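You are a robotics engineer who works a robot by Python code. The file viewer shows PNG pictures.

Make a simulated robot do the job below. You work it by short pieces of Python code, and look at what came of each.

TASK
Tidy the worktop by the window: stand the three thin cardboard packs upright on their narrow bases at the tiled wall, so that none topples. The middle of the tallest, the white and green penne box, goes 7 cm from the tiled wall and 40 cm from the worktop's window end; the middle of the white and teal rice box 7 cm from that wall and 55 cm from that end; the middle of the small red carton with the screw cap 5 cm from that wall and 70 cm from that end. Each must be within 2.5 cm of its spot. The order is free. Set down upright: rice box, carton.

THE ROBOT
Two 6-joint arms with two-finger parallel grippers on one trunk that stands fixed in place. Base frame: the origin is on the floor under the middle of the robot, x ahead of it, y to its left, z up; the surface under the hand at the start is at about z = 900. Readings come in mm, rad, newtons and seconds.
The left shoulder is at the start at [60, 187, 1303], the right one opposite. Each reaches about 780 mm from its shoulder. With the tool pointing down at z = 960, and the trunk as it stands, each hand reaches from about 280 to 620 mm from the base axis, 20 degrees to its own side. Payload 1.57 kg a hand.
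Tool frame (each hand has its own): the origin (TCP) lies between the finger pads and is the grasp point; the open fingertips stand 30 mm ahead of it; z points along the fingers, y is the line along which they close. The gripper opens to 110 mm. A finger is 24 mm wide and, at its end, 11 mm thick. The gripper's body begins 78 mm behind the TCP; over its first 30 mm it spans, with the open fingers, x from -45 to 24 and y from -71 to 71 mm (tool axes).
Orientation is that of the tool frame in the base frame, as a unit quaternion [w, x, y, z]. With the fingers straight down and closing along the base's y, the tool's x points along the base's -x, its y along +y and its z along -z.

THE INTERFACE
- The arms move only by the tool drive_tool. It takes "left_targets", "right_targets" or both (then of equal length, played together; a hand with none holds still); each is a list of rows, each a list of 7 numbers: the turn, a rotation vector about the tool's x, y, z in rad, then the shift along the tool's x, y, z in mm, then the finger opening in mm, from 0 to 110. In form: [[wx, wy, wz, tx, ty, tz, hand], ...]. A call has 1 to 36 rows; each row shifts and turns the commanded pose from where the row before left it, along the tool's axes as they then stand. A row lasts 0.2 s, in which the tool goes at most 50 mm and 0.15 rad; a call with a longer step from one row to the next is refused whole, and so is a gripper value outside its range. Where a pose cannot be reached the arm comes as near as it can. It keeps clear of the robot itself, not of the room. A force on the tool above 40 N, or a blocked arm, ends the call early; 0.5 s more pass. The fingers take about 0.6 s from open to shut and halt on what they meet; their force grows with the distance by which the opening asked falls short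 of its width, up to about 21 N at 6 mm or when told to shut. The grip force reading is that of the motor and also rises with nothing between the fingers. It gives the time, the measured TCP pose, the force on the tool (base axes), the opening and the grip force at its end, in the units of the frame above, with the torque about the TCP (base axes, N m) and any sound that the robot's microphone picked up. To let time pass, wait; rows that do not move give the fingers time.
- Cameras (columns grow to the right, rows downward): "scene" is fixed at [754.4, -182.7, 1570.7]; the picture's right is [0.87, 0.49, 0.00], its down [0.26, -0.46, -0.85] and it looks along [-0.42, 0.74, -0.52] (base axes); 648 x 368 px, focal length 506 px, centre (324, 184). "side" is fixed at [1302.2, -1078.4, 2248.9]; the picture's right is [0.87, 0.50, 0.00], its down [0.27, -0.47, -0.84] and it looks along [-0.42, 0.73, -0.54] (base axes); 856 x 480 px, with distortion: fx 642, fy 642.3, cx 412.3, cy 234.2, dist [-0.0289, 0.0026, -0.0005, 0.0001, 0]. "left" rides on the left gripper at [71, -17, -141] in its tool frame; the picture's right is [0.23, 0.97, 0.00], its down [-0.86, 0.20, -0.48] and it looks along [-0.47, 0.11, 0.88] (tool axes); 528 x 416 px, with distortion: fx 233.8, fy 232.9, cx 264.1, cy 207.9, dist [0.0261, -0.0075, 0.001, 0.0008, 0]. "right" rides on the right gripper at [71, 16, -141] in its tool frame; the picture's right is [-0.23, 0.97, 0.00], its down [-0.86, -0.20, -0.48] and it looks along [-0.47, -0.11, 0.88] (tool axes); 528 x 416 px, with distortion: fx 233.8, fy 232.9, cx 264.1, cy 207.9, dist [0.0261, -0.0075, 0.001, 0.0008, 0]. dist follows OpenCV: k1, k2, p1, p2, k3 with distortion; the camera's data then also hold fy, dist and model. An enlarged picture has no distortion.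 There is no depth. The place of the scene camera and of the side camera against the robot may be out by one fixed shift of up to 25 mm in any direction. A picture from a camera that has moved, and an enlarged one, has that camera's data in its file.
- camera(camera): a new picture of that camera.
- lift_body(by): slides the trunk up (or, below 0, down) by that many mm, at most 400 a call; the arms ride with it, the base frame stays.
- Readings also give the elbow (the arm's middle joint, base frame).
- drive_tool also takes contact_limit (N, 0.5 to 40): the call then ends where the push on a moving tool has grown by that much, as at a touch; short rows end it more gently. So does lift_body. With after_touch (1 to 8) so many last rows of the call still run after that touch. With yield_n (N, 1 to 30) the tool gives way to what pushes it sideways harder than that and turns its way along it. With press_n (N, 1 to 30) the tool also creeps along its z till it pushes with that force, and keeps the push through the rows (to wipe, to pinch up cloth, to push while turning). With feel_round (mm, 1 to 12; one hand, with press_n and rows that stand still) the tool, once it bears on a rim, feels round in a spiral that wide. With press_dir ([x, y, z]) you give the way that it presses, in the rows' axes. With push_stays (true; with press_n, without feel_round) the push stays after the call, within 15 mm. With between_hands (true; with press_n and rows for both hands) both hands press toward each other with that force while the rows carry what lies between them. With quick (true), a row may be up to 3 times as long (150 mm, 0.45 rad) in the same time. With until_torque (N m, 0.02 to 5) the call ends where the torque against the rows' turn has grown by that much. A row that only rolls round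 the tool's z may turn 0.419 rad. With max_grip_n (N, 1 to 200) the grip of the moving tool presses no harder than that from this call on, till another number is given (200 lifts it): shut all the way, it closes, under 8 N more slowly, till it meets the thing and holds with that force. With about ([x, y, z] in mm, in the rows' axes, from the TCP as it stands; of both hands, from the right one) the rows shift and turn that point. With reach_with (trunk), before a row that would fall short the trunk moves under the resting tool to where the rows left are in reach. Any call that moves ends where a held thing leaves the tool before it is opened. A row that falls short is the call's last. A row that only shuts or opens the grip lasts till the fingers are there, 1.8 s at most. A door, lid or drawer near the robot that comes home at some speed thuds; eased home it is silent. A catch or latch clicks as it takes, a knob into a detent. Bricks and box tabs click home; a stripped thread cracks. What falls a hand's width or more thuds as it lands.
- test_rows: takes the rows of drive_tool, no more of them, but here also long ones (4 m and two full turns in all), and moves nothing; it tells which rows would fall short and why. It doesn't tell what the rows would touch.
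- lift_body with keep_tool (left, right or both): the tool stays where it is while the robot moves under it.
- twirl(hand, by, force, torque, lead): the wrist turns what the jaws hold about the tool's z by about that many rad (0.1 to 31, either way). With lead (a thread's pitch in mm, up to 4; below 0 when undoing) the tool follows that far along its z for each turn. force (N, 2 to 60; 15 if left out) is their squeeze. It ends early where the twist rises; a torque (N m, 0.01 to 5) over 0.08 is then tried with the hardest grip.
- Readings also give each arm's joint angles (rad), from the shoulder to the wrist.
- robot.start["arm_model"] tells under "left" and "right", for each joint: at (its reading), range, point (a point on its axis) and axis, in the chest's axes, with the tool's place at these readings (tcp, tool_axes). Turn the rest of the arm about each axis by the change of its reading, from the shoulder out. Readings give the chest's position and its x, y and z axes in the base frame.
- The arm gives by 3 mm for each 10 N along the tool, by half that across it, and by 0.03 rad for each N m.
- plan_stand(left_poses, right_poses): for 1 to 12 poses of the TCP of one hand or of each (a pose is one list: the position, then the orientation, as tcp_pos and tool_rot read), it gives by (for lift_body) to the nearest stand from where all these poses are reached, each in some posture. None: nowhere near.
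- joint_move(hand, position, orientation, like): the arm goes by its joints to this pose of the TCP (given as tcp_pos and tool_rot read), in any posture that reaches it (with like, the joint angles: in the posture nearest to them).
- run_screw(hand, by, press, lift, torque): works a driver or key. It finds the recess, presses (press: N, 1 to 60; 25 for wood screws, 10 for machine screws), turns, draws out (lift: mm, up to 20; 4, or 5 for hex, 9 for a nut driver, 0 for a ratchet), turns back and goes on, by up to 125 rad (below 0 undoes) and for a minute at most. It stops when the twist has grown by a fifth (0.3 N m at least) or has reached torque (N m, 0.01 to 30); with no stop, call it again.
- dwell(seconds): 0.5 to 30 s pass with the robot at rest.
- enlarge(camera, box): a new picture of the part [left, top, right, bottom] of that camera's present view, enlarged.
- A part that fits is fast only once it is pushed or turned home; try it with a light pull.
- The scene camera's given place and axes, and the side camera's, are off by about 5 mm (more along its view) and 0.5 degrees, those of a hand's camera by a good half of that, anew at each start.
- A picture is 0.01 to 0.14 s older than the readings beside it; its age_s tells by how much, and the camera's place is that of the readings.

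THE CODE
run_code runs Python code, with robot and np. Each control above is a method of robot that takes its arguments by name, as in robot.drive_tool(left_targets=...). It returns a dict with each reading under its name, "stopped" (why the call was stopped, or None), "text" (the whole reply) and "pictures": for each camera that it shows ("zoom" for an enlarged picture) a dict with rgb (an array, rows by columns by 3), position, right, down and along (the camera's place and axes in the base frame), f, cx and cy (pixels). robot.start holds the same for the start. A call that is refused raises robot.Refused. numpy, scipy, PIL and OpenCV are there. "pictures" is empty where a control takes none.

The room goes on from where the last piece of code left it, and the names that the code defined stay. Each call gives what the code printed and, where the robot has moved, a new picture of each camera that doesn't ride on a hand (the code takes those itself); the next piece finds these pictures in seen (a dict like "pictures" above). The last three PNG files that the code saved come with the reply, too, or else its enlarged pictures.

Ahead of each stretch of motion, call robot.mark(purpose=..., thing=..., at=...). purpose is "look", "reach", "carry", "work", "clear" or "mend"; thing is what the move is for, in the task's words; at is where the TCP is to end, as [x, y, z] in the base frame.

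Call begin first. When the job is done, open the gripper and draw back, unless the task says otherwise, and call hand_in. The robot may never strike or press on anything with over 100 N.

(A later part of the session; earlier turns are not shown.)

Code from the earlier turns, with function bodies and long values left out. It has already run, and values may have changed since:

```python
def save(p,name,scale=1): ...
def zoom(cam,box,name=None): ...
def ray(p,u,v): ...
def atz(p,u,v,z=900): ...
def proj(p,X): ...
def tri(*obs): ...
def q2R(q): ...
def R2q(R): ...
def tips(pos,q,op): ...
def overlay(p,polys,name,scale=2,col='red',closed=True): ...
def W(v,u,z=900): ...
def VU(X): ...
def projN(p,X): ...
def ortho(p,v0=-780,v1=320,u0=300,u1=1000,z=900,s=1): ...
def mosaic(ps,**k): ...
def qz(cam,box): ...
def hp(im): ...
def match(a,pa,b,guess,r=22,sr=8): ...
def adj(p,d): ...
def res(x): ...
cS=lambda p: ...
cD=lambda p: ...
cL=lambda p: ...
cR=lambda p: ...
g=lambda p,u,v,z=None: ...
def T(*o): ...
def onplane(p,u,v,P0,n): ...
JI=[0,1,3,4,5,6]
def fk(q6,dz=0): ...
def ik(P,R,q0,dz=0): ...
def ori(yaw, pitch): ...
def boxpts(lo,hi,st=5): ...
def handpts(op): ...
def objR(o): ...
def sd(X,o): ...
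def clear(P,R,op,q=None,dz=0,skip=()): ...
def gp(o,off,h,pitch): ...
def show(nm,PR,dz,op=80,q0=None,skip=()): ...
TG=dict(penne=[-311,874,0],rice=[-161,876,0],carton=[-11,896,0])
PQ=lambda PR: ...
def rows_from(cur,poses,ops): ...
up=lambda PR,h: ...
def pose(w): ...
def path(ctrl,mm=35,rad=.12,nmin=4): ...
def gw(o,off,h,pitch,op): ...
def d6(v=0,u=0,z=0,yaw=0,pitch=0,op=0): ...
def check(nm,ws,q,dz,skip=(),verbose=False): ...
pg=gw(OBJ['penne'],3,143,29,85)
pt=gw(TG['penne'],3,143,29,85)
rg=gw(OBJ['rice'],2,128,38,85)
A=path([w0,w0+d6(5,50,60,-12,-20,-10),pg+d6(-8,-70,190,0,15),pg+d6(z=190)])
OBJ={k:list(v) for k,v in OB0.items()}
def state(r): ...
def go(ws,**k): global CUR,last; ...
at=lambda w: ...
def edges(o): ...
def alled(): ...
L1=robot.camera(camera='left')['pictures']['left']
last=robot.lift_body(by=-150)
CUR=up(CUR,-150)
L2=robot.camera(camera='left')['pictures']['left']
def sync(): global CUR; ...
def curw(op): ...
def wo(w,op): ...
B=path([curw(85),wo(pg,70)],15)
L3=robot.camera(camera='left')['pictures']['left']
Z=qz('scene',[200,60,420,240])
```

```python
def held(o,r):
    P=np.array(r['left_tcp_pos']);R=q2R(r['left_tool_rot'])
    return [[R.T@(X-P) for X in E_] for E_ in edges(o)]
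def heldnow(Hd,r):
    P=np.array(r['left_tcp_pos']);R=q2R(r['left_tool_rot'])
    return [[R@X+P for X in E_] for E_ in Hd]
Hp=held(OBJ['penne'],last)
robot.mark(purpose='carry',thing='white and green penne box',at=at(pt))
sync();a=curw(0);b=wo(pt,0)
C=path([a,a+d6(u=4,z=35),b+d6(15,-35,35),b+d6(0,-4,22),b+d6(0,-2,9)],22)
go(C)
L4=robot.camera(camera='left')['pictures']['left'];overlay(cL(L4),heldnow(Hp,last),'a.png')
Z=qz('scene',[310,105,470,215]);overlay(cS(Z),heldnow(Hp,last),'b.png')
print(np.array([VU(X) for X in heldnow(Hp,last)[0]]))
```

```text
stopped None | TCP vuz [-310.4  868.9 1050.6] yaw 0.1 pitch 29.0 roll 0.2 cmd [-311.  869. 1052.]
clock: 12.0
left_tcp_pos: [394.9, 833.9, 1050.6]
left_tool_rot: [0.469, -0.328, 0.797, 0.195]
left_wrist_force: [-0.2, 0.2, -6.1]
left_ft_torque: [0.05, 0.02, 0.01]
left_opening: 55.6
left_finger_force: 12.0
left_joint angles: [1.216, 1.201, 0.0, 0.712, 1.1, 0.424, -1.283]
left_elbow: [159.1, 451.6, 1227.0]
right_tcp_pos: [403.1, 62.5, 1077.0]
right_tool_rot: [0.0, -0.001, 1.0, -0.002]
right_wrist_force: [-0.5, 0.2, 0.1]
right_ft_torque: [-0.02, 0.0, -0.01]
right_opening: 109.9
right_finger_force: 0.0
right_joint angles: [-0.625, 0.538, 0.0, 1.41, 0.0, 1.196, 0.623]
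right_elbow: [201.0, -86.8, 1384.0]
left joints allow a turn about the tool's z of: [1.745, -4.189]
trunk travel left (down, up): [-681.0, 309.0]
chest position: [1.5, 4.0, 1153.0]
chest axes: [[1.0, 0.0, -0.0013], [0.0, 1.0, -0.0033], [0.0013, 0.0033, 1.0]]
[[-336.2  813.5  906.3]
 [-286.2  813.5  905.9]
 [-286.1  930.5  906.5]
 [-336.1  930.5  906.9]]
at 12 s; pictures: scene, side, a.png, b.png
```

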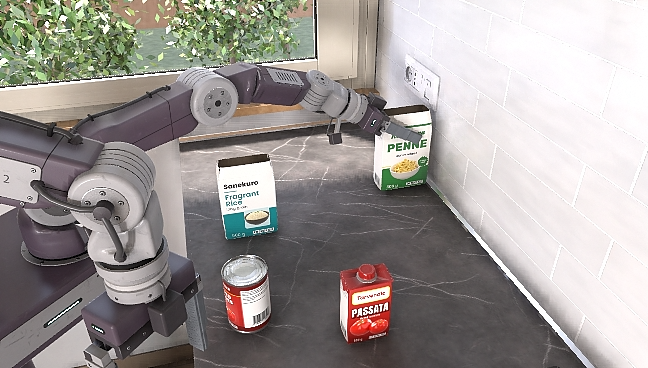

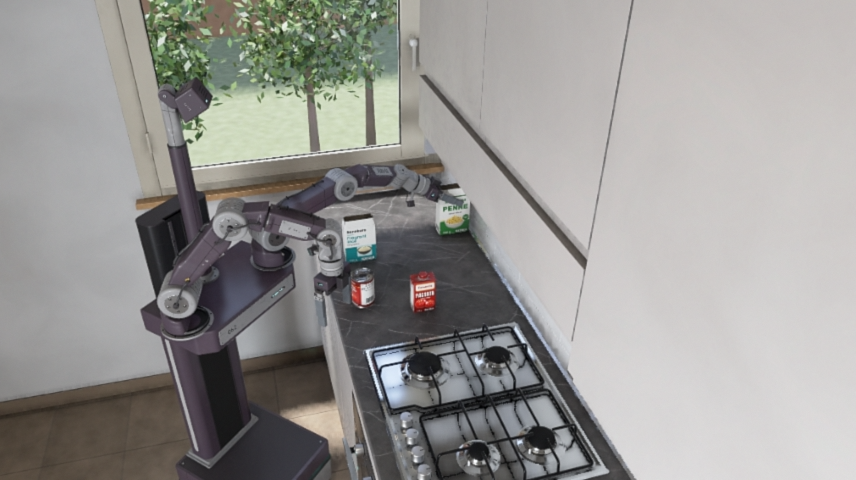

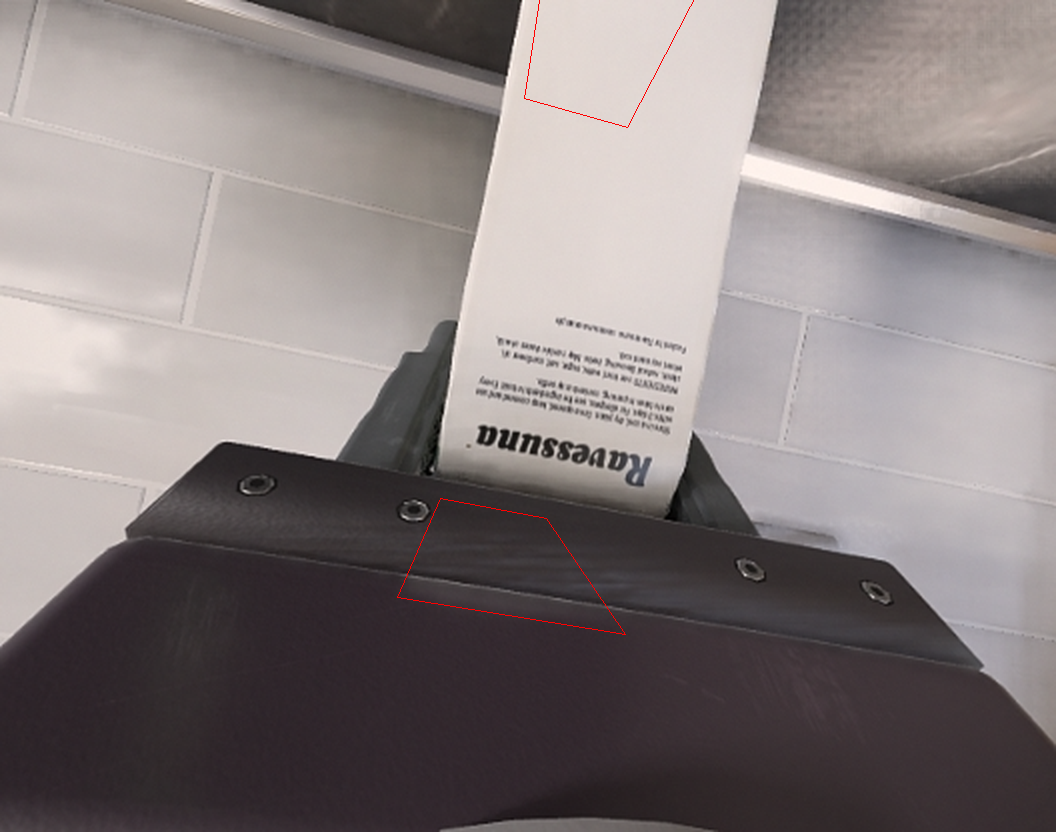

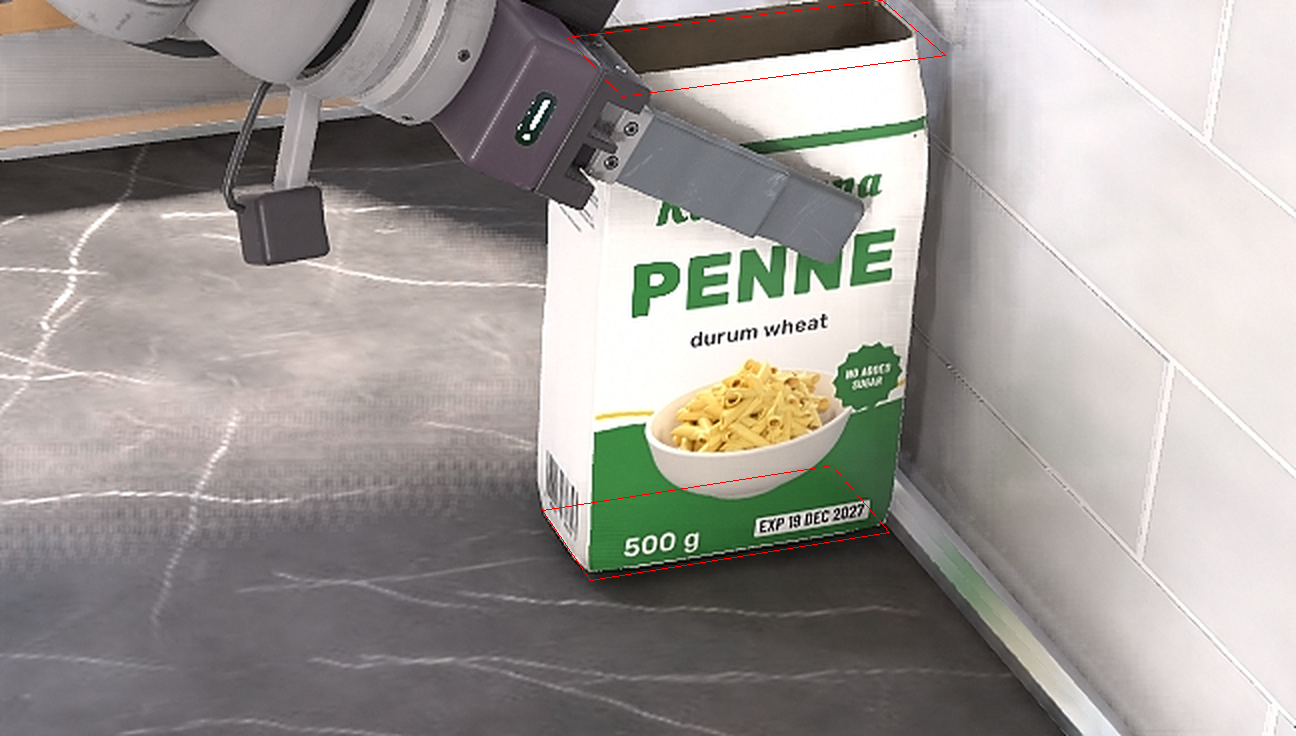

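```python
sync();a=curw(0)
go([a+d6(0,min(1.5,.5*(i+1)),-z) for i,z in enumerate([2.5,4.5,6,7,8,9])],contact_limit=4.5)
Z=qz('scene',[310,105,470,215]);overlay(cS(Z),heldnow(Hp,last),'b.png')
print(np.array([VU(X) for X in heldnow(Hp,last)[0]]))
```

```text
stopped None | TCP vuz [-312.8  870.9 1043.6] yaw 0.1 pitch 29.0 roll 0.2 cmd [-310.4  870.4 1041.6]
clock: 13.4
left_tcp_pos: [394.7, 837.0, 1043.6]
left_tool_rot: [0.469, -0.328, 0.797, 0.195]
left_wrist_force: [0.4, 0.7, -3.7]
left_ft_torque: [0.01, 0.04, 0.01]
left_opening: 55.6
left_finger_force: 12.0
left_joint angles: [1.216, 1.225, 0.0, 0.689, 1.103, 0.424, -1.286]
left_elbow: [157.7, 451.4, 1217.9]
right_tcp_pos: [403.1, 62.4, 1077.0]
right_tool_rot: [0.0, -0.001, 1.0, -0.001]
right_wrist_force: [0.4, -0.5, 0.2]
right_ft_torque: [-0.01, -0.01, -0.01]
right_opening: 109.9
right_finger_force: 0.1
right_joint angles: [-0.625, 0.538, 0.0, 1.41, 0.0, 1.196, 0.623]
right_elbow: [201.0, -86.8, 1384.0]
left joints allow a turn about the tool's z of: [1.745, -4.189]
trunk travel left (down, up): [-681.0, 309.0]
chest position: [1.5, 3.9, 1153.1]
chest axes: [[1.0, 0.0, -0.0013], [0.0, 1.0, -0.0032], [0.0013, 0.0032, 1.0]]
[[-338.5  815.6  899.3]
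 [-288.5  815.6  898.9]
 [-288.4  932.6  899.5]
 [-338.4  932.6  899.9]]
at 13 s; pictures: scene, side, b.png
```

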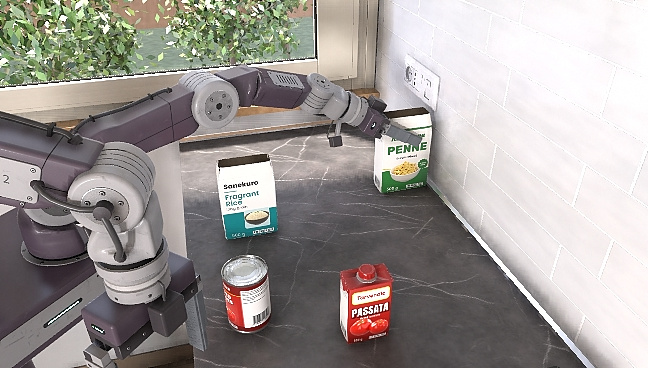

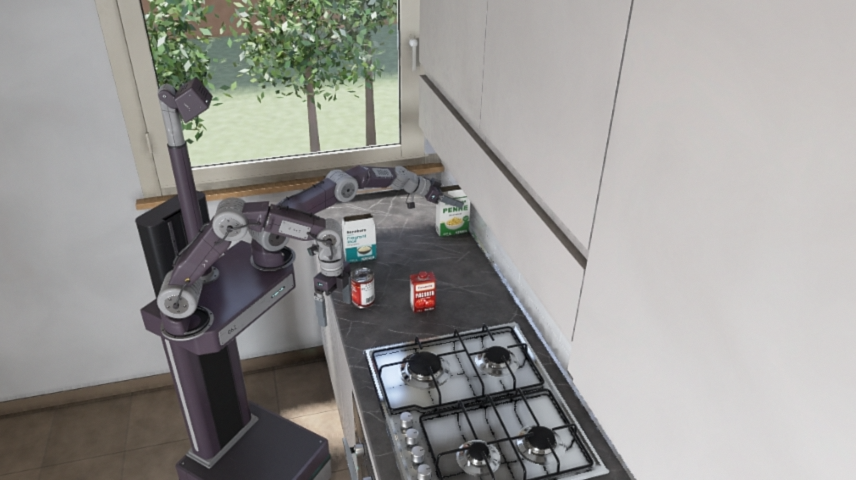

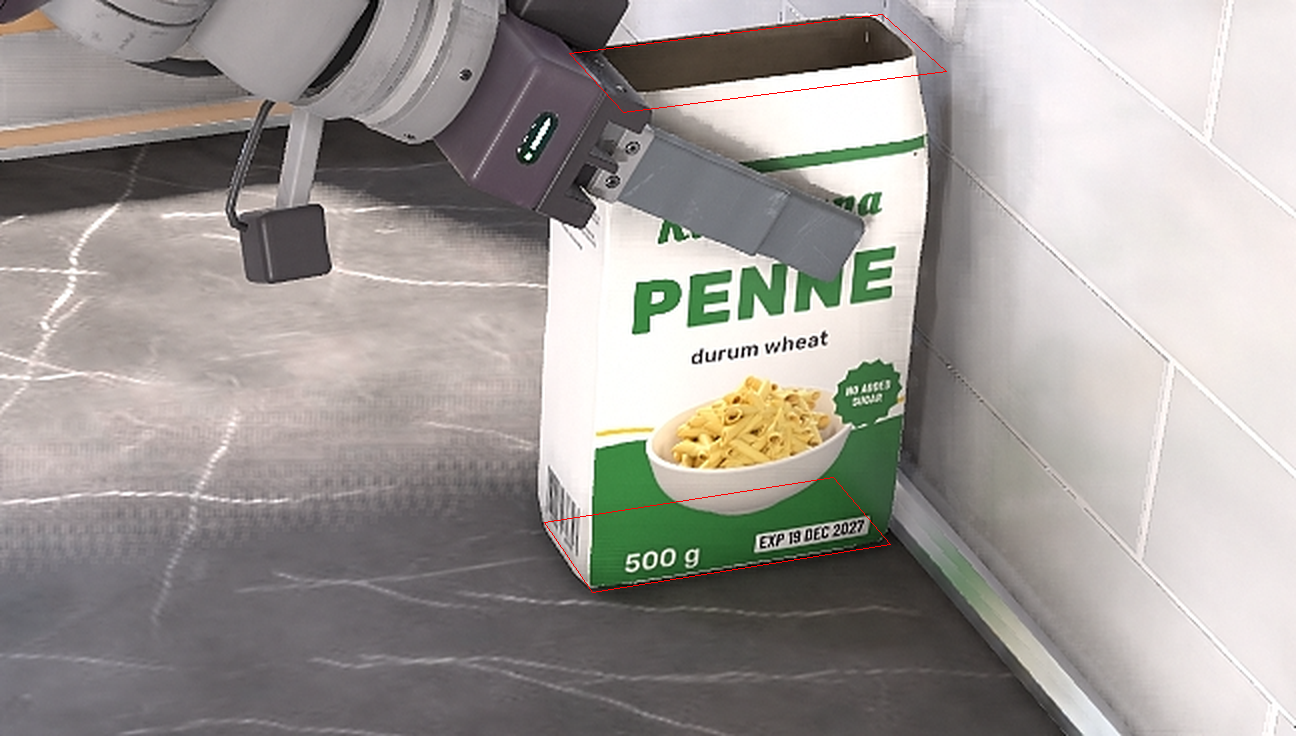

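```python
sync();a=curw(0)
robot.mark(purpose='clear',thing='white and green penne box',at=at(a+d6(z=-1)))
go([a+d6(z=-1),a+d6(z=-1,op=85)])
Z=qz('scene',[310,105,470,215]);OBJ['penne'][:4]=[-313.4,874,0,56];overlay(cS(Z),edges(OBJ['penne'][:3]+[50,117,190]),'b.png')
L5=robot.camera(camera='left')['pictures']['left'];save(L5,'a.png',2)
```

```text
stopped None | TCP vuz [-312.1  870.3 1042.8] yaw 0.2 pitch 29.0 roll 0.1 cmd [-312.8  870.9 1042.6]
clock: 14.3
left_tcp_pos: [394.7, 836.1, 1042.8]
left_tool_rot: [0.469, -0.328, 0.797, 0.194]
left_wrist_force: [0.2, -0.5, 0.6]
left_ft_torque: [0.0, 0.02, 0.04]
left_opening: 85.5
left_finger_force: 0.1
left_joint angles: [1.216, 1.236, 0.0, 0.674, 1.089, 0.426, -1.272]
left_elbow: [157.1, 449.9, 1215.9]
right_tcp_pos: [402.7, 62.1, 1077.0]
right_tool_rot: [0.0, -0.001, 1.0, -0.001]
right_wrist_force: [-0.1, -0.3, -0.4]
right_ft_torque: [0.0, 0.02, 0.02]
right_opening: 109.9
right_finger_force: 0.0
right_joint angles: [-0.627, 0.539, 0.0, 1.407, 0.0, 1.196, 0.625]
right_elbow: [202.5, -85.0, 1379.1]
left joints allow a turn about the tool's z of: [1.745, -4.189]
trunk travel left (down, up): [-681.0, 309.0]
chest position: [1.0, 3.3, 1153.1]
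chest axes: [[1.0, 0.0, -0.0009], [0.0, 1.0, -0.0024], [0.0009, 0.0024, 1.0]]
at 14 s; pictures: scene, side, b.png, a.png
```

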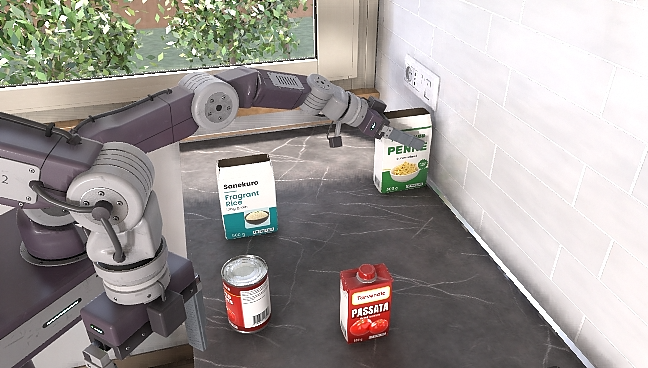

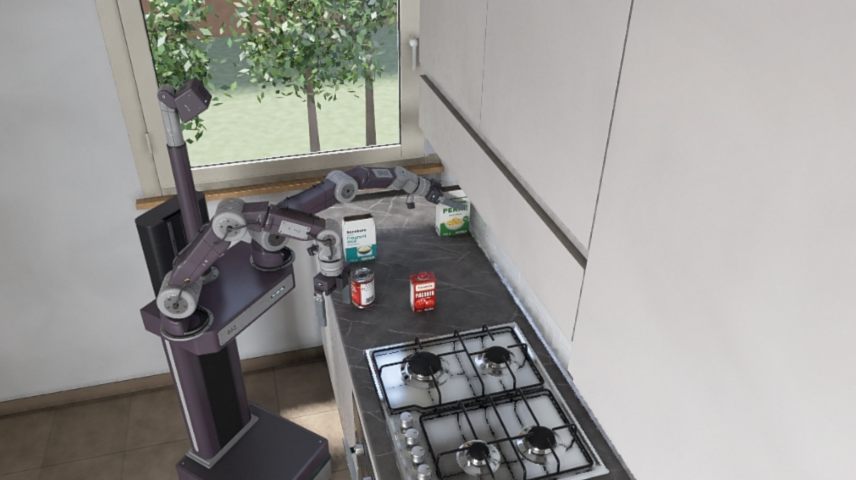

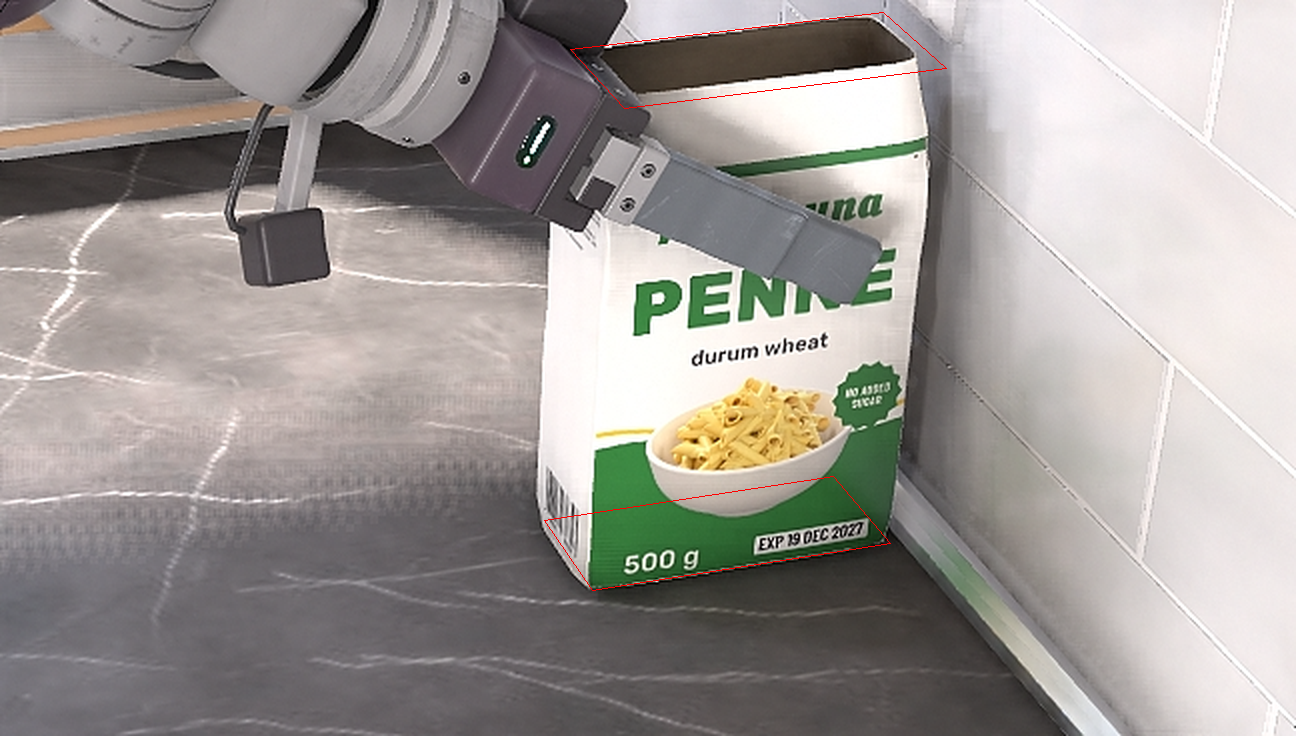

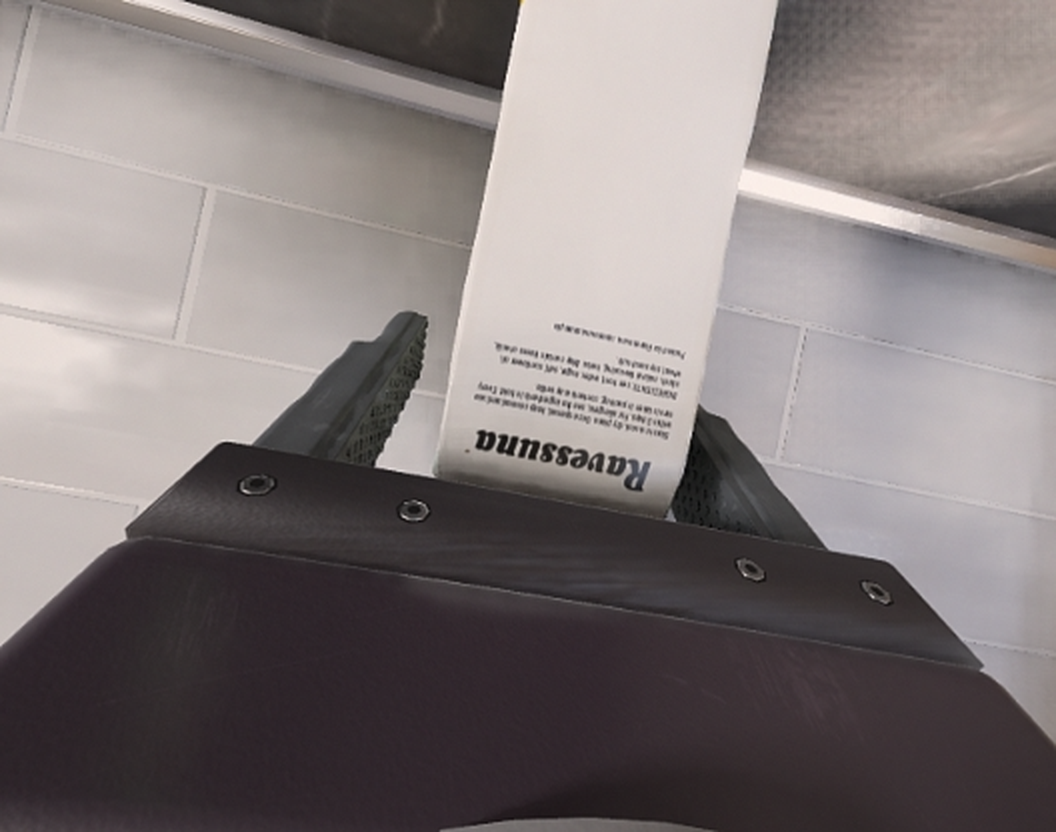

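```python
sync();a=curw(85)
Dp=path([a,a+d6(0,-70,45),a+d6(0,-160,110,0,3),rg+d6(0,120,145),rg+d6(0,15,145)],33)
qn=lambda:np.array(last['left_joint angles'])[JI]
check('D',Dp,qn(),-150,verbose=True)
t=robot.test_rows(left_targets=rows_from(CUR,[pose(w) for w in Dp],85))['text'];print(t)
if t.startswith('every'):
    robot.mark(purpose='reach',thing='white and teal rice box',at=at(rg))
    go(Dp)
    L6=robot.camera(camera='left')['pictures']['left'];overlay(cL(L6),edges(OBJ['penne'][:3]+[50,117,190])+edges(OBJ['rice'])[1:]+[[W(v,938) for v in range(-700,100,50)],[W(-700,u) for u in range(700,940,34)]],'a.png',closed=False)
```

```text
[-312.1  865.2 1046.1    0.    29.    85. ] [1.22, 1.22, 0.71, 1.13, 0.42, -1.31] 0.0 {'penne': ('fing', 13)}
   [-312.1  849.9 1056.     0.    29.    85. ] [1.23, 1.11, 0.9, 1.29, 0.41, -1.5] 0.0 {'penne': ('fing', 13)}
   [-311.8  824.5 1072.6    0.    29.2   85. ] [1.26, 0.97, 1.11, 1.46, 0.41, -1.7] 0.0 {'penne': ('fing', 13)}
   [-311.   799.1 1089.2    0.    29.6   85. ] [1.28, 0.86, 1.28, 1.55, 0.42, -1.8] 0.0 {'penne': ('fing', 12)}
   [-308.8  773.5 1105.5    0.    30.2   85. ] [1.3, 0.75, 1.42, 1.57, 0.44, -1.85] 0.0 {'penne': ('fing', 17)}
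   [-304.5  747.7 1120.9    0.    31.    85. ] [1.32, 0.64, 1.54, 1.57, 0.45, -1.86] 0.0 {'penne': ('fing', 44)}
   [-297.3  721.7 1134.8    0.    32.1   85. ] [1.33, 0.53, 1.65, 1.53, 0.46, -1.84] 0.0 {}
   [-286.6  695.8 1146.4    0.    33.3   85. ] [1.34, 0.43, 1.76, 1.49, 0.46, -1.81] 0.0 {}
   [-273.6  669.9 1155.4    0.    34.5   85. ] [1.34, 0.33, 1.87, 1.45, 0.46, -1.78] 0.0 {}
   [-260.6  643.2 1162.1    0.    35.6   85. ] [1.35, 0.23, 1.97, 1.41, 0.46, -1.75] 0.0 {}
   [-249.3  615.5 1166.9    0.    36.5   85. ] [1.36, 0.13, 2.07, 1.38, 0.46, -1.72] 0.0 {}
   [-240.4  586.6 1170.     0.    37.2   85. ] [1.39, 0.03, 2.17, 1.34, 0.48, -1.71] 0.0 {}
   [-234.3  557.  1171.9    0.    37.7   85. ] [1.44, -0.07, 2.26, 1.31, 0.52, -1.71] 0.0 {}
   [-231.1  526.8 1172.8    0.    37.9   85. ] [1.51, -0.15, 2.34, 1.27, 0.58, -1.72] 0.0 {}
   [-230.3  508.6 1173.     0.    38.    85. ] [1.57, -0.2, 2.39, 1.25, 0.62, -1.73] 0.0 {}
   [-230.3  502.5 1173.     0.    38.    85. ] [1.59, -0.22, 2.4, 1.24, 0.64, -1.74] 0.0 {}
D 16 rows err 0.0 maxstep 0.22 min [1.22, -0.22, 0.67, 1.09, 0.41, -1.86] max [1.59, 1.24, 2.4, 1.57, 0.64, -1.27] {'penne': ('fing', 12)}
every row is in reach
stopped None | TCP vuz [-230.7  501.9 1172. ] yaw -0.0 pitch 38.1 roll 0.1 cmd [-230.3  502.5 1173. ]
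clock: 18.6
left_tcp_pos: [191.8, 518.0, 1172.0]
left_tool_rot: [0.404, -0.343, 0.831, 0.168]
left_wrist_force: [0.0, 0.3, -0.1]
left_ft_torque: [0.01, -0.05, -0.02]
left_opening: 85.5
left_finger_force: 0.0
left_joint angles: [1.587, -0.22, 0.0, 2.403, 1.248, 0.639, -1.747]
left_elbow: [62.1, 158.4, 1439.0]
right_tcp_pos: [401.3, 62.8, 1076.6]
right_tool_rot: [0.001, -0.001, 1.0, -0.001]
right_wrist_force: [0.3, 0.1, 0.4]
right_ft_torque: [-0.02, 0.01, -0.02]
right_opening: 109.9
right_finger_force: 0.0
right_joint angles: [-0.628, 0.543, 0.0, 1.401, 0.0, 1.199, 0.628]
right_elbow: [202.1, -83.0, 1381.0]
left joints allow a turn about the tool's z of: [1.222, -4.712]
trunk travel left (down, up): [-681.0, 309.0]
chest position: [0.1, 1.7, 1152.3]
chest axes: [[1.0, 0.0, -0.0003], [0.0, 1.0, -0.0011], [0.0003, 0.0011, 1.0]]
at 19 s; pictures: scene, side, a.png
```

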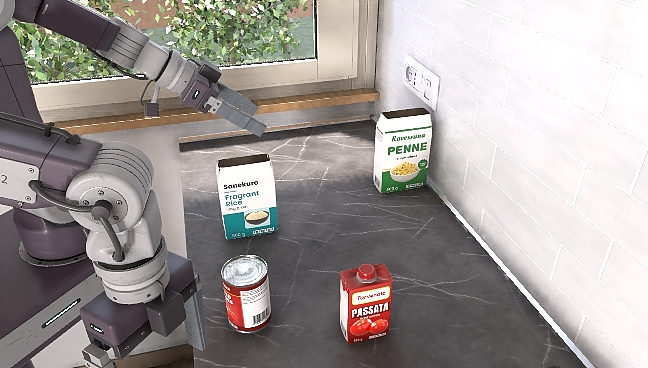

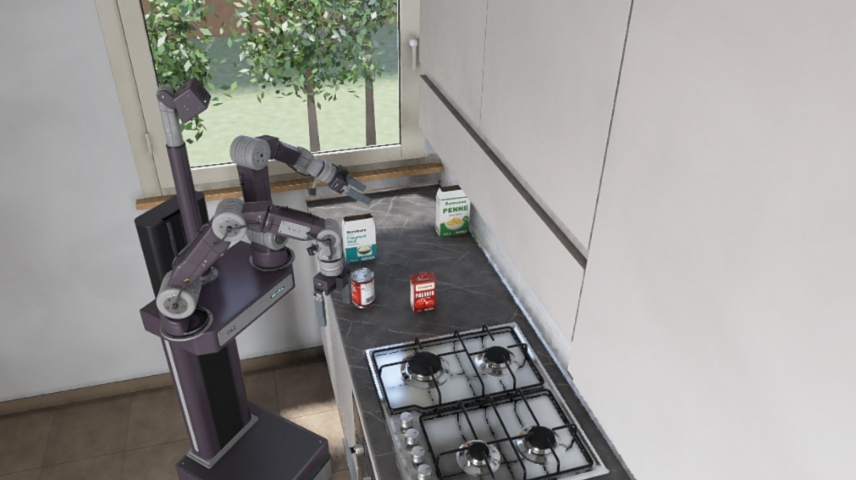

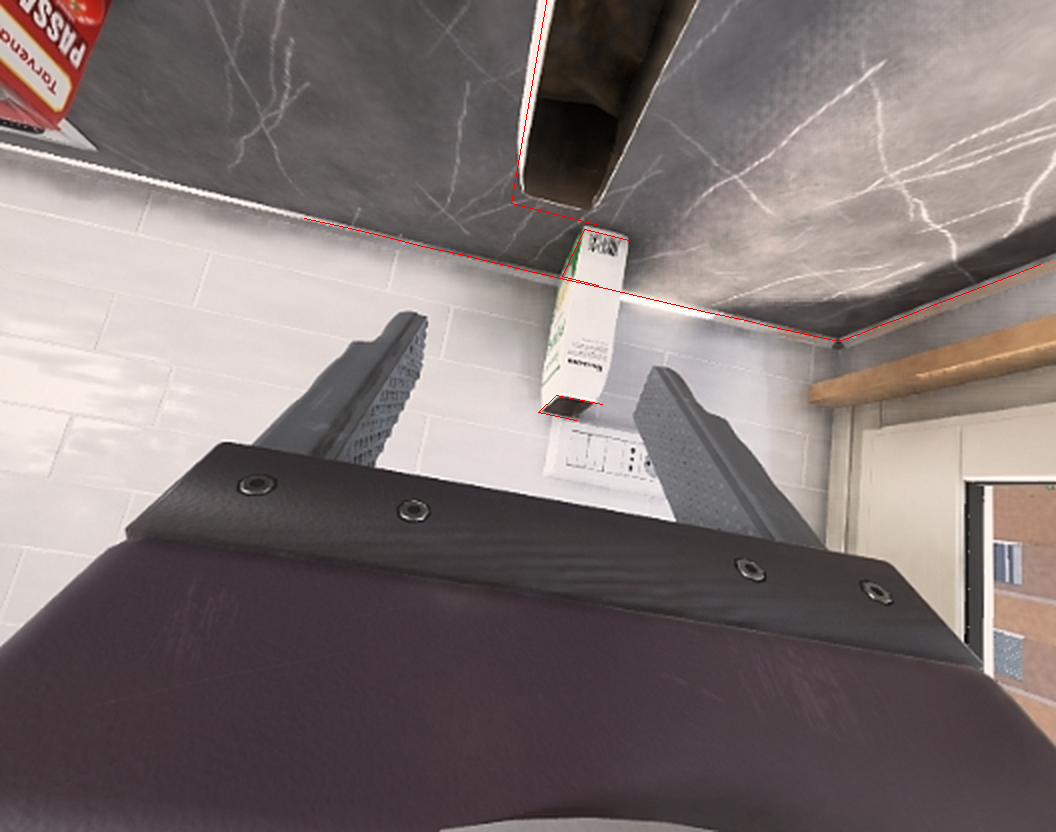

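```python
last=robot.lift_body(by=-110,keep_tool='right');CUR=up(CUR,-110);state(last)
L7=robot.camera(camera='left')['pictures']['left'];overlay(cL(L7),edges(OBJ['rice'])[1:]+edges(OBJ['rice'][:5]+[152])[1:]+edges(OBJ['rice'][:5]+[110])[1:],'a.png')
Z=qz('scene',[120,80,340,245]);overlay(cS(Z),edges(OBJ['rice']),'b.png')
```

```text
stopped None | TCP vuz [-230.   502.9 1063.4] yaw -0.1 pitch 38.0 roll 0.2 cmd [-230.3  502.5 1063. ]
clock: 20.8
left_tcp_pos: [193.0, 518.2, 1063.4]
left_tool_rot: [0.405, -0.343, 0.831, 0.169]
left_wrist_force: [-0.6, 0.1, 0.4]
left_ft_torque: [0.02, 0.0, 0.0]
left_opening: 85.5
left_finger_force: 0.0
left_joint angles: [1.588, -0.225, 0.0, 2.403, 1.243, 0.641, -1.742]
left_elbow: [61.7, 154.0, 1329.8]
right_tcp_pos: [401.2, 62.5, 1076.9]
right_tool_rot: [0.001, -0.001, 1.0, -0.001]
right_wrist_force: [0.7, -0.2, -1.3]
right_ft_torque: [0.02, 0.04, 0.05]
right_opening: 109.9
right_finger_force: 0.0
right_joint angles: [-0.628, 0.529, 0.0, 0.988, 0.0, 1.627, 0.628]
right_elbow: [197.7, -87.0, 1274.6]
trunk travel left (down, up): [-571.0, 419.0]
chest position: [1.2, 1.2, 1043.6]
chest axes: [[1.0, 0.0, -0.0003], [0.0, 1.0, -0.0011], [0.0003, 0.0011, 1.0]]
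at 21 s; pictures: scene, side, a.png, b.png
```

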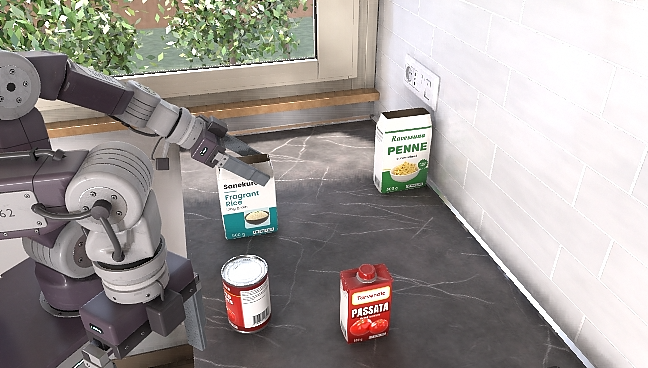

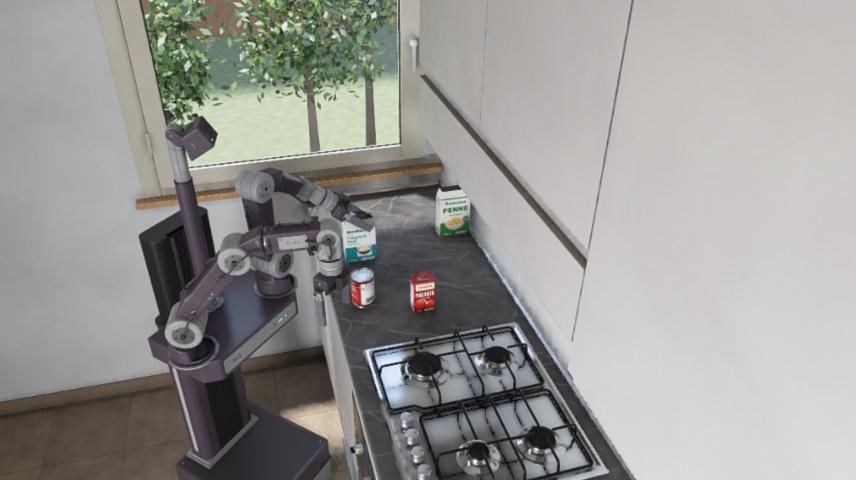

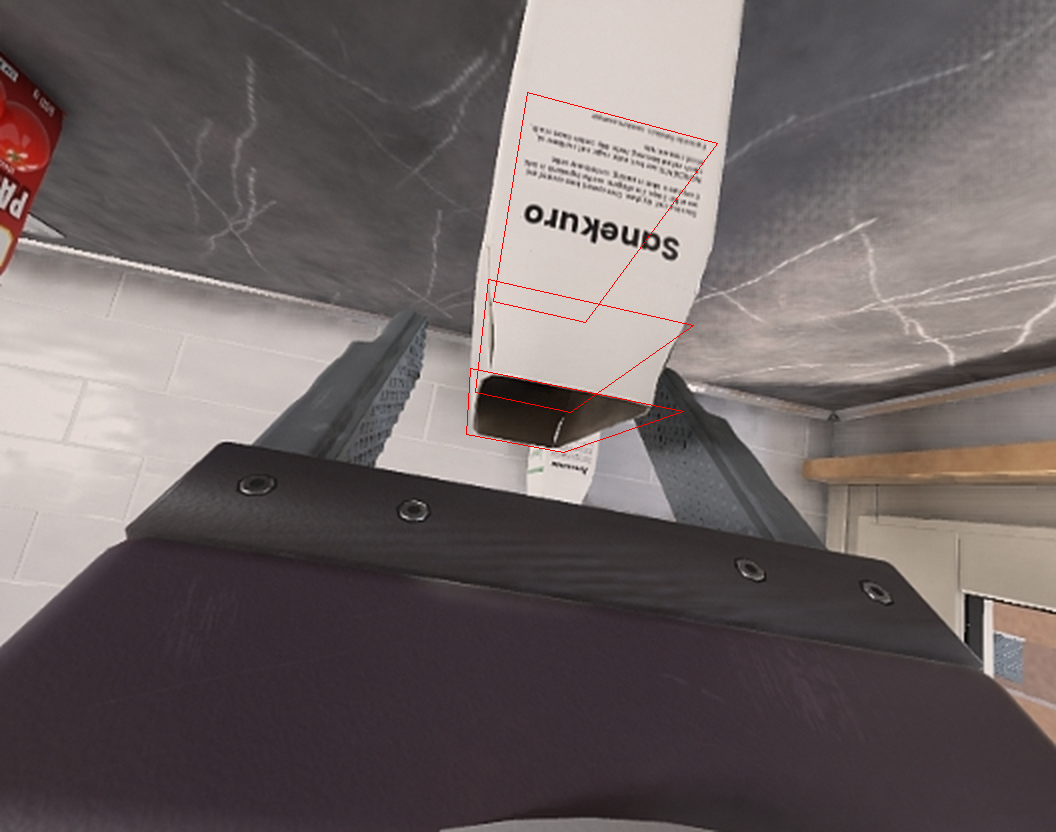

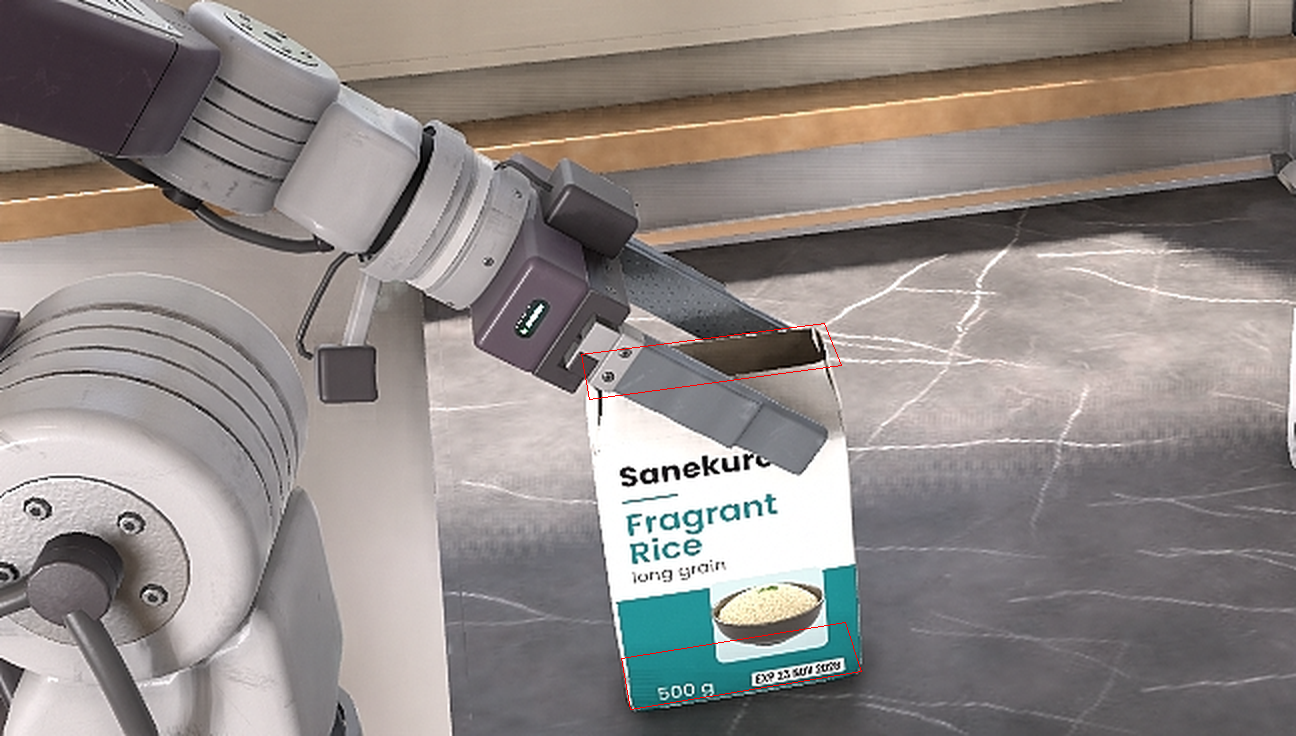

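```python
OBJ['rice'][0]=-230
rg=gw(OBJ['rice'],2,127,38,85);rt=gw(TG['rice'],2,127,38,85)
sync();a=curw(85)
E=path([a,wo(rg+d6(0,2,18),72),wo(rg,62)],15)
check('E',E,qn(),-259)
t=robot.test_rows(left_targets=rows_from(CUR,[pose(w) for w in E],85))['text'];print(t)
if t.startswith('every'):
    go(list(E)+[wo(rg,0)],max_grip_n=15)
    L8=robot.camera(camera='left')['pictures']['left'];save(L8,'a.png',2)
    Z=qz('scene',[120,80,340,245]);overlay(cS(Z),edges(OBJ['rice']),'b.png')
```

```text
E 6 rows err 0.0 maxstep 0.09 min [1.59, -0.22, 2.4, 1.24, 0.64, -2.05] max [1.65, -0.17, 2.53, 1.45, 0.65, -1.74] {'rice': ('body', 10)}
every row is in reach
stopped None | TCP vuz [-231.2  488.4 1026.4] yaw 0.2 pitch 38.1 roll -0.2 cmd [-230.   487.5 1027. ]
clock: 23.9
left_tcp_pos: [181.9, 508.8, 1026.4]
left_tool_rot: [0.405, -0.344, 0.831, 0.166]
left_wrist_force: [0.9, -1.7, -0.2]
left_ft_torque: [-0.05, -0.05, 0.02]
left_opening: 47.4
left_finger_force: 12.9
left_joint angles: [1.644, -0.175, 0.0, 2.529, 1.447, 0.646, -2.035]
left_elbow: [61.8, 170.2, 1330.9]
right_tcp_pos: [401.3, 61.5, 1076.5]
right_tool_rot: [0.0, -0.001, 1.0, -0.001]
right_wrist_force: [-0.7, 0.8, -0.3]
right_ft_torque: [0.0, 0.01, -0.03]
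right_opening: 109.9
right_finger_force: 0.0
right_joint angles: [-0.628, 0.527, 0.0, 0.991, 0.0, 1.625, 0.628]
right_elbow: [199.7, -87.4, 1274.2]
left joints allow a turn about the tool's z of: [0.873, -5.061]
trunk travel left (down, up): [-571.0, 419.0]
chest position: [1.3, 1.1, 1043.7]
chest axes: [[1.0, 0.0, -0.0004], [0.0, 1.0, -0.0009], [0.0004, 0.0009, 1.0]]
at 24 s; pictures: scene, side, a.png, b.png
```

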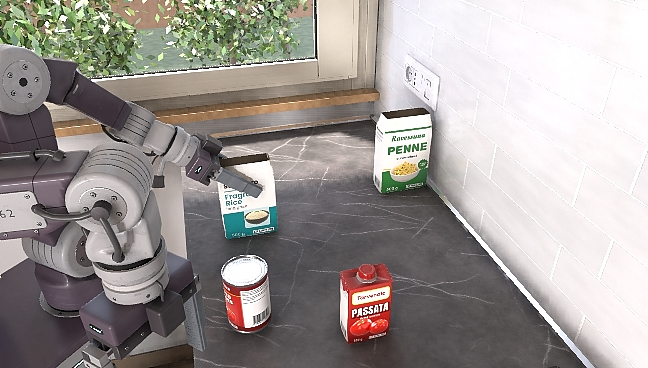

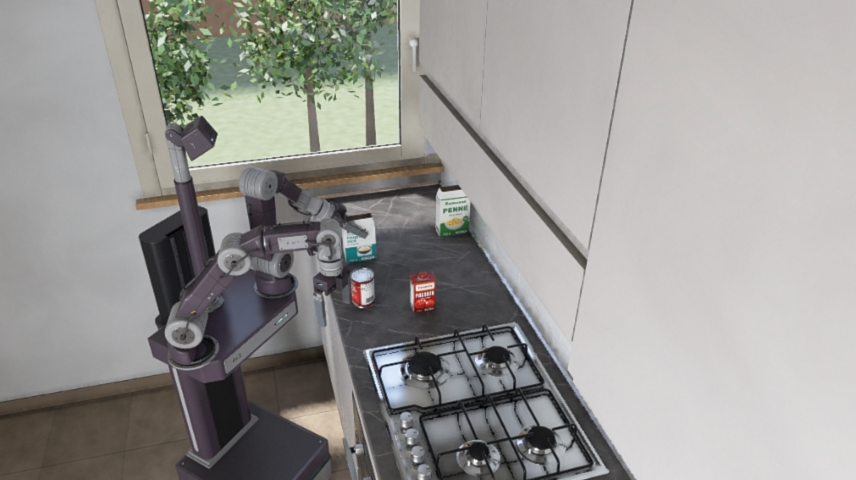

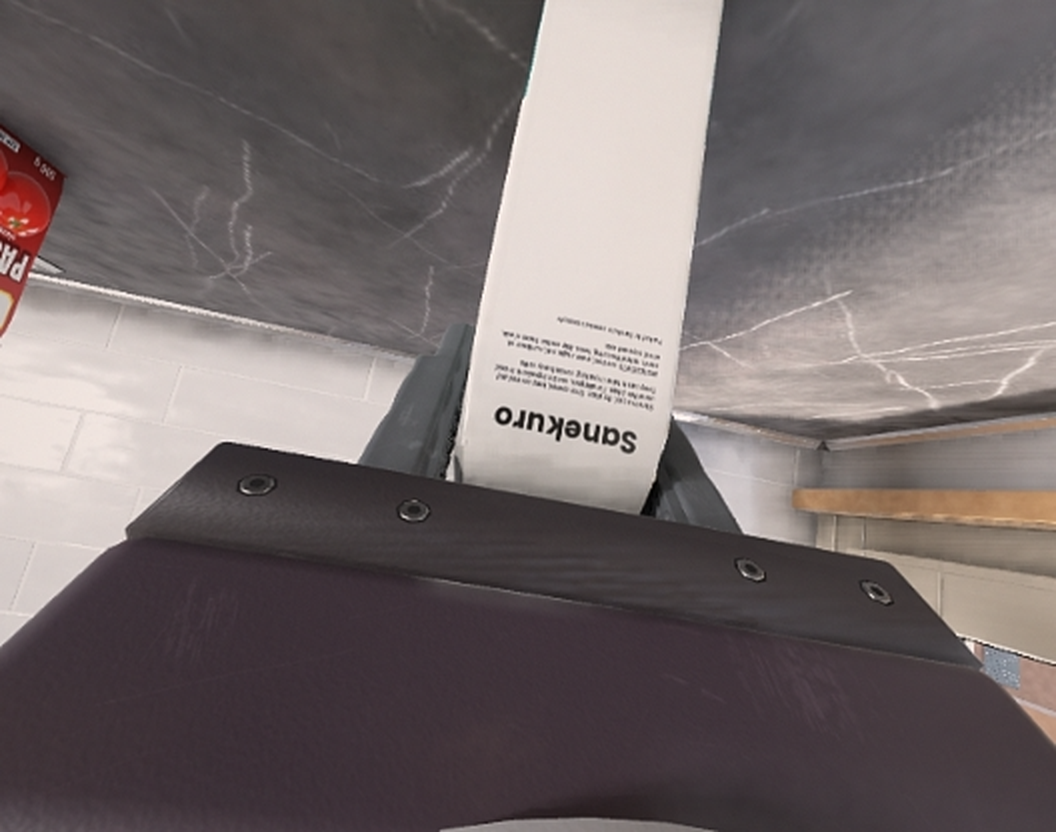

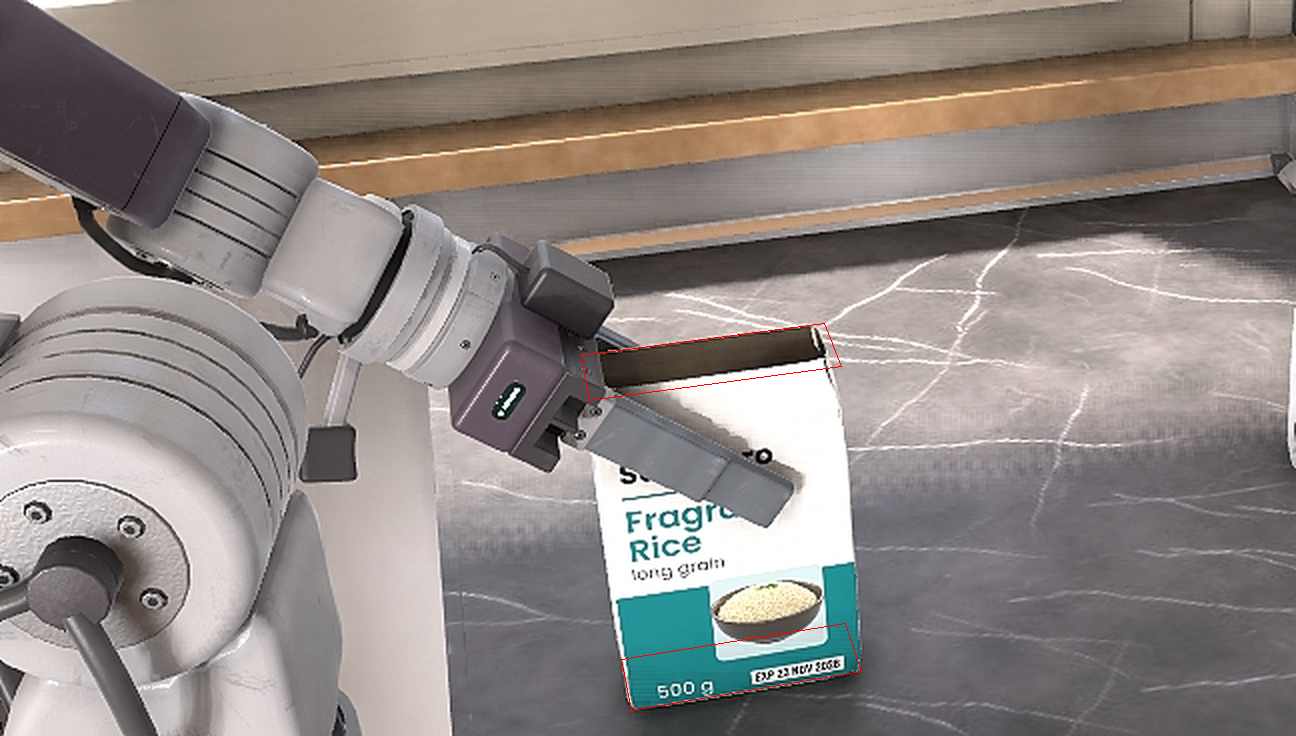

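```python
OBJ['rice'][0]=-231.2
Hr=held(OBJ['rice'],last)
sync();a=curw(0);b=wo(rt,0)+d6(u=1,z=-.6)
Fp=path([a,a+d6(u=3,z=40),a+d6(15,90,40),b+d6(0,-70,35),b+d6(0,-5,22),b+d6(0,-1,9)],28)
check('F',Fp,qn(),-259,['rice'])
t=robot.test_rows(left_targets=rows_from(CUR,[pose(w) for w in Fp],0))['text'];print(t)
if t.startswith('every'):
    robot.mark(purpose='carry',thing='white and teal rice box',at=at(b))
    go(Fp)
    L9=robot.camera(camera='left')['pictures']['left'];save(L9,'a.png',2)
    Z=qz('scene',[320,105,520,235]);overlay(cS(Z),heldnow(Hr,last),'b.png')
    print(np.array([VU(X) for X in heldnow(Hr,last)[0]]))
```

```text
F 18 rows err 0.0 maxstep 0.24 min [0.92, -0.2, 0.63, 0.19, 0.28, -2.04] max [1.64, 1.0, 2.53, 1.45, 0.65, -0.25] {}
every row is in reach
stopped None | TCP vuz [-161.2  873.  1035.1] yaw -0.1 pitch 38.1 roll 0.2 cmd [-161.   874.  1035.4]
clock: 28.7
left_tcp_pos: [503.3, 731.3, 1035.1]
left_tool_rot: [0.404, -0.343, 0.831, 0.169]
left_wrist_force: [-0.1, -0.5, -5.9]
left_ft_torque: [0.04, 0.02, -0.01]
left_opening: 47.4
left_finger_force: 11.8
left_joint angles: [0.92, 0.969, 0.0, 0.695, 0.19, 0.581, -0.246]
left_elbow: [214.7, 389.3, 1177.1]
right_tcp_pos: [401.2, 61.5, 1076.2]
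right_tool_rot: [0.0, -0.001, 1.0, -0.001]
right_wrist_force: [0.1, -0.1, -0.9]
right_ft_torque: [0.02, 0.03, 0.01]
right_opening: 109.9
right_finger_force: 0.1
right_joint angles: [-0.627, 0.52, 0.0, 1.0, 0.0, 1.62, 0.625]
right_elbow: [198.8, -89.5, 1274.5]
left joints allow a turn about the tool's z of: [2.793, -3.142]
trunk travel left (down, up): [-571.0, 419.0]
chest position: [2.3, 3.5, 1042.0]
chest axes: [[1.0, 0.0, -0.0017], [0.0, 1.0, -0.0027], [0.0017, 0.0027, 1.0]]
[[-183.   818.7  908.8]
 [-141.   818.7  908.5]
 [-141.1  929.7  908.6]
 [-183.1  929.7  908.9]]
at 29 s; pictures: scene, side, a.png, b.png
```

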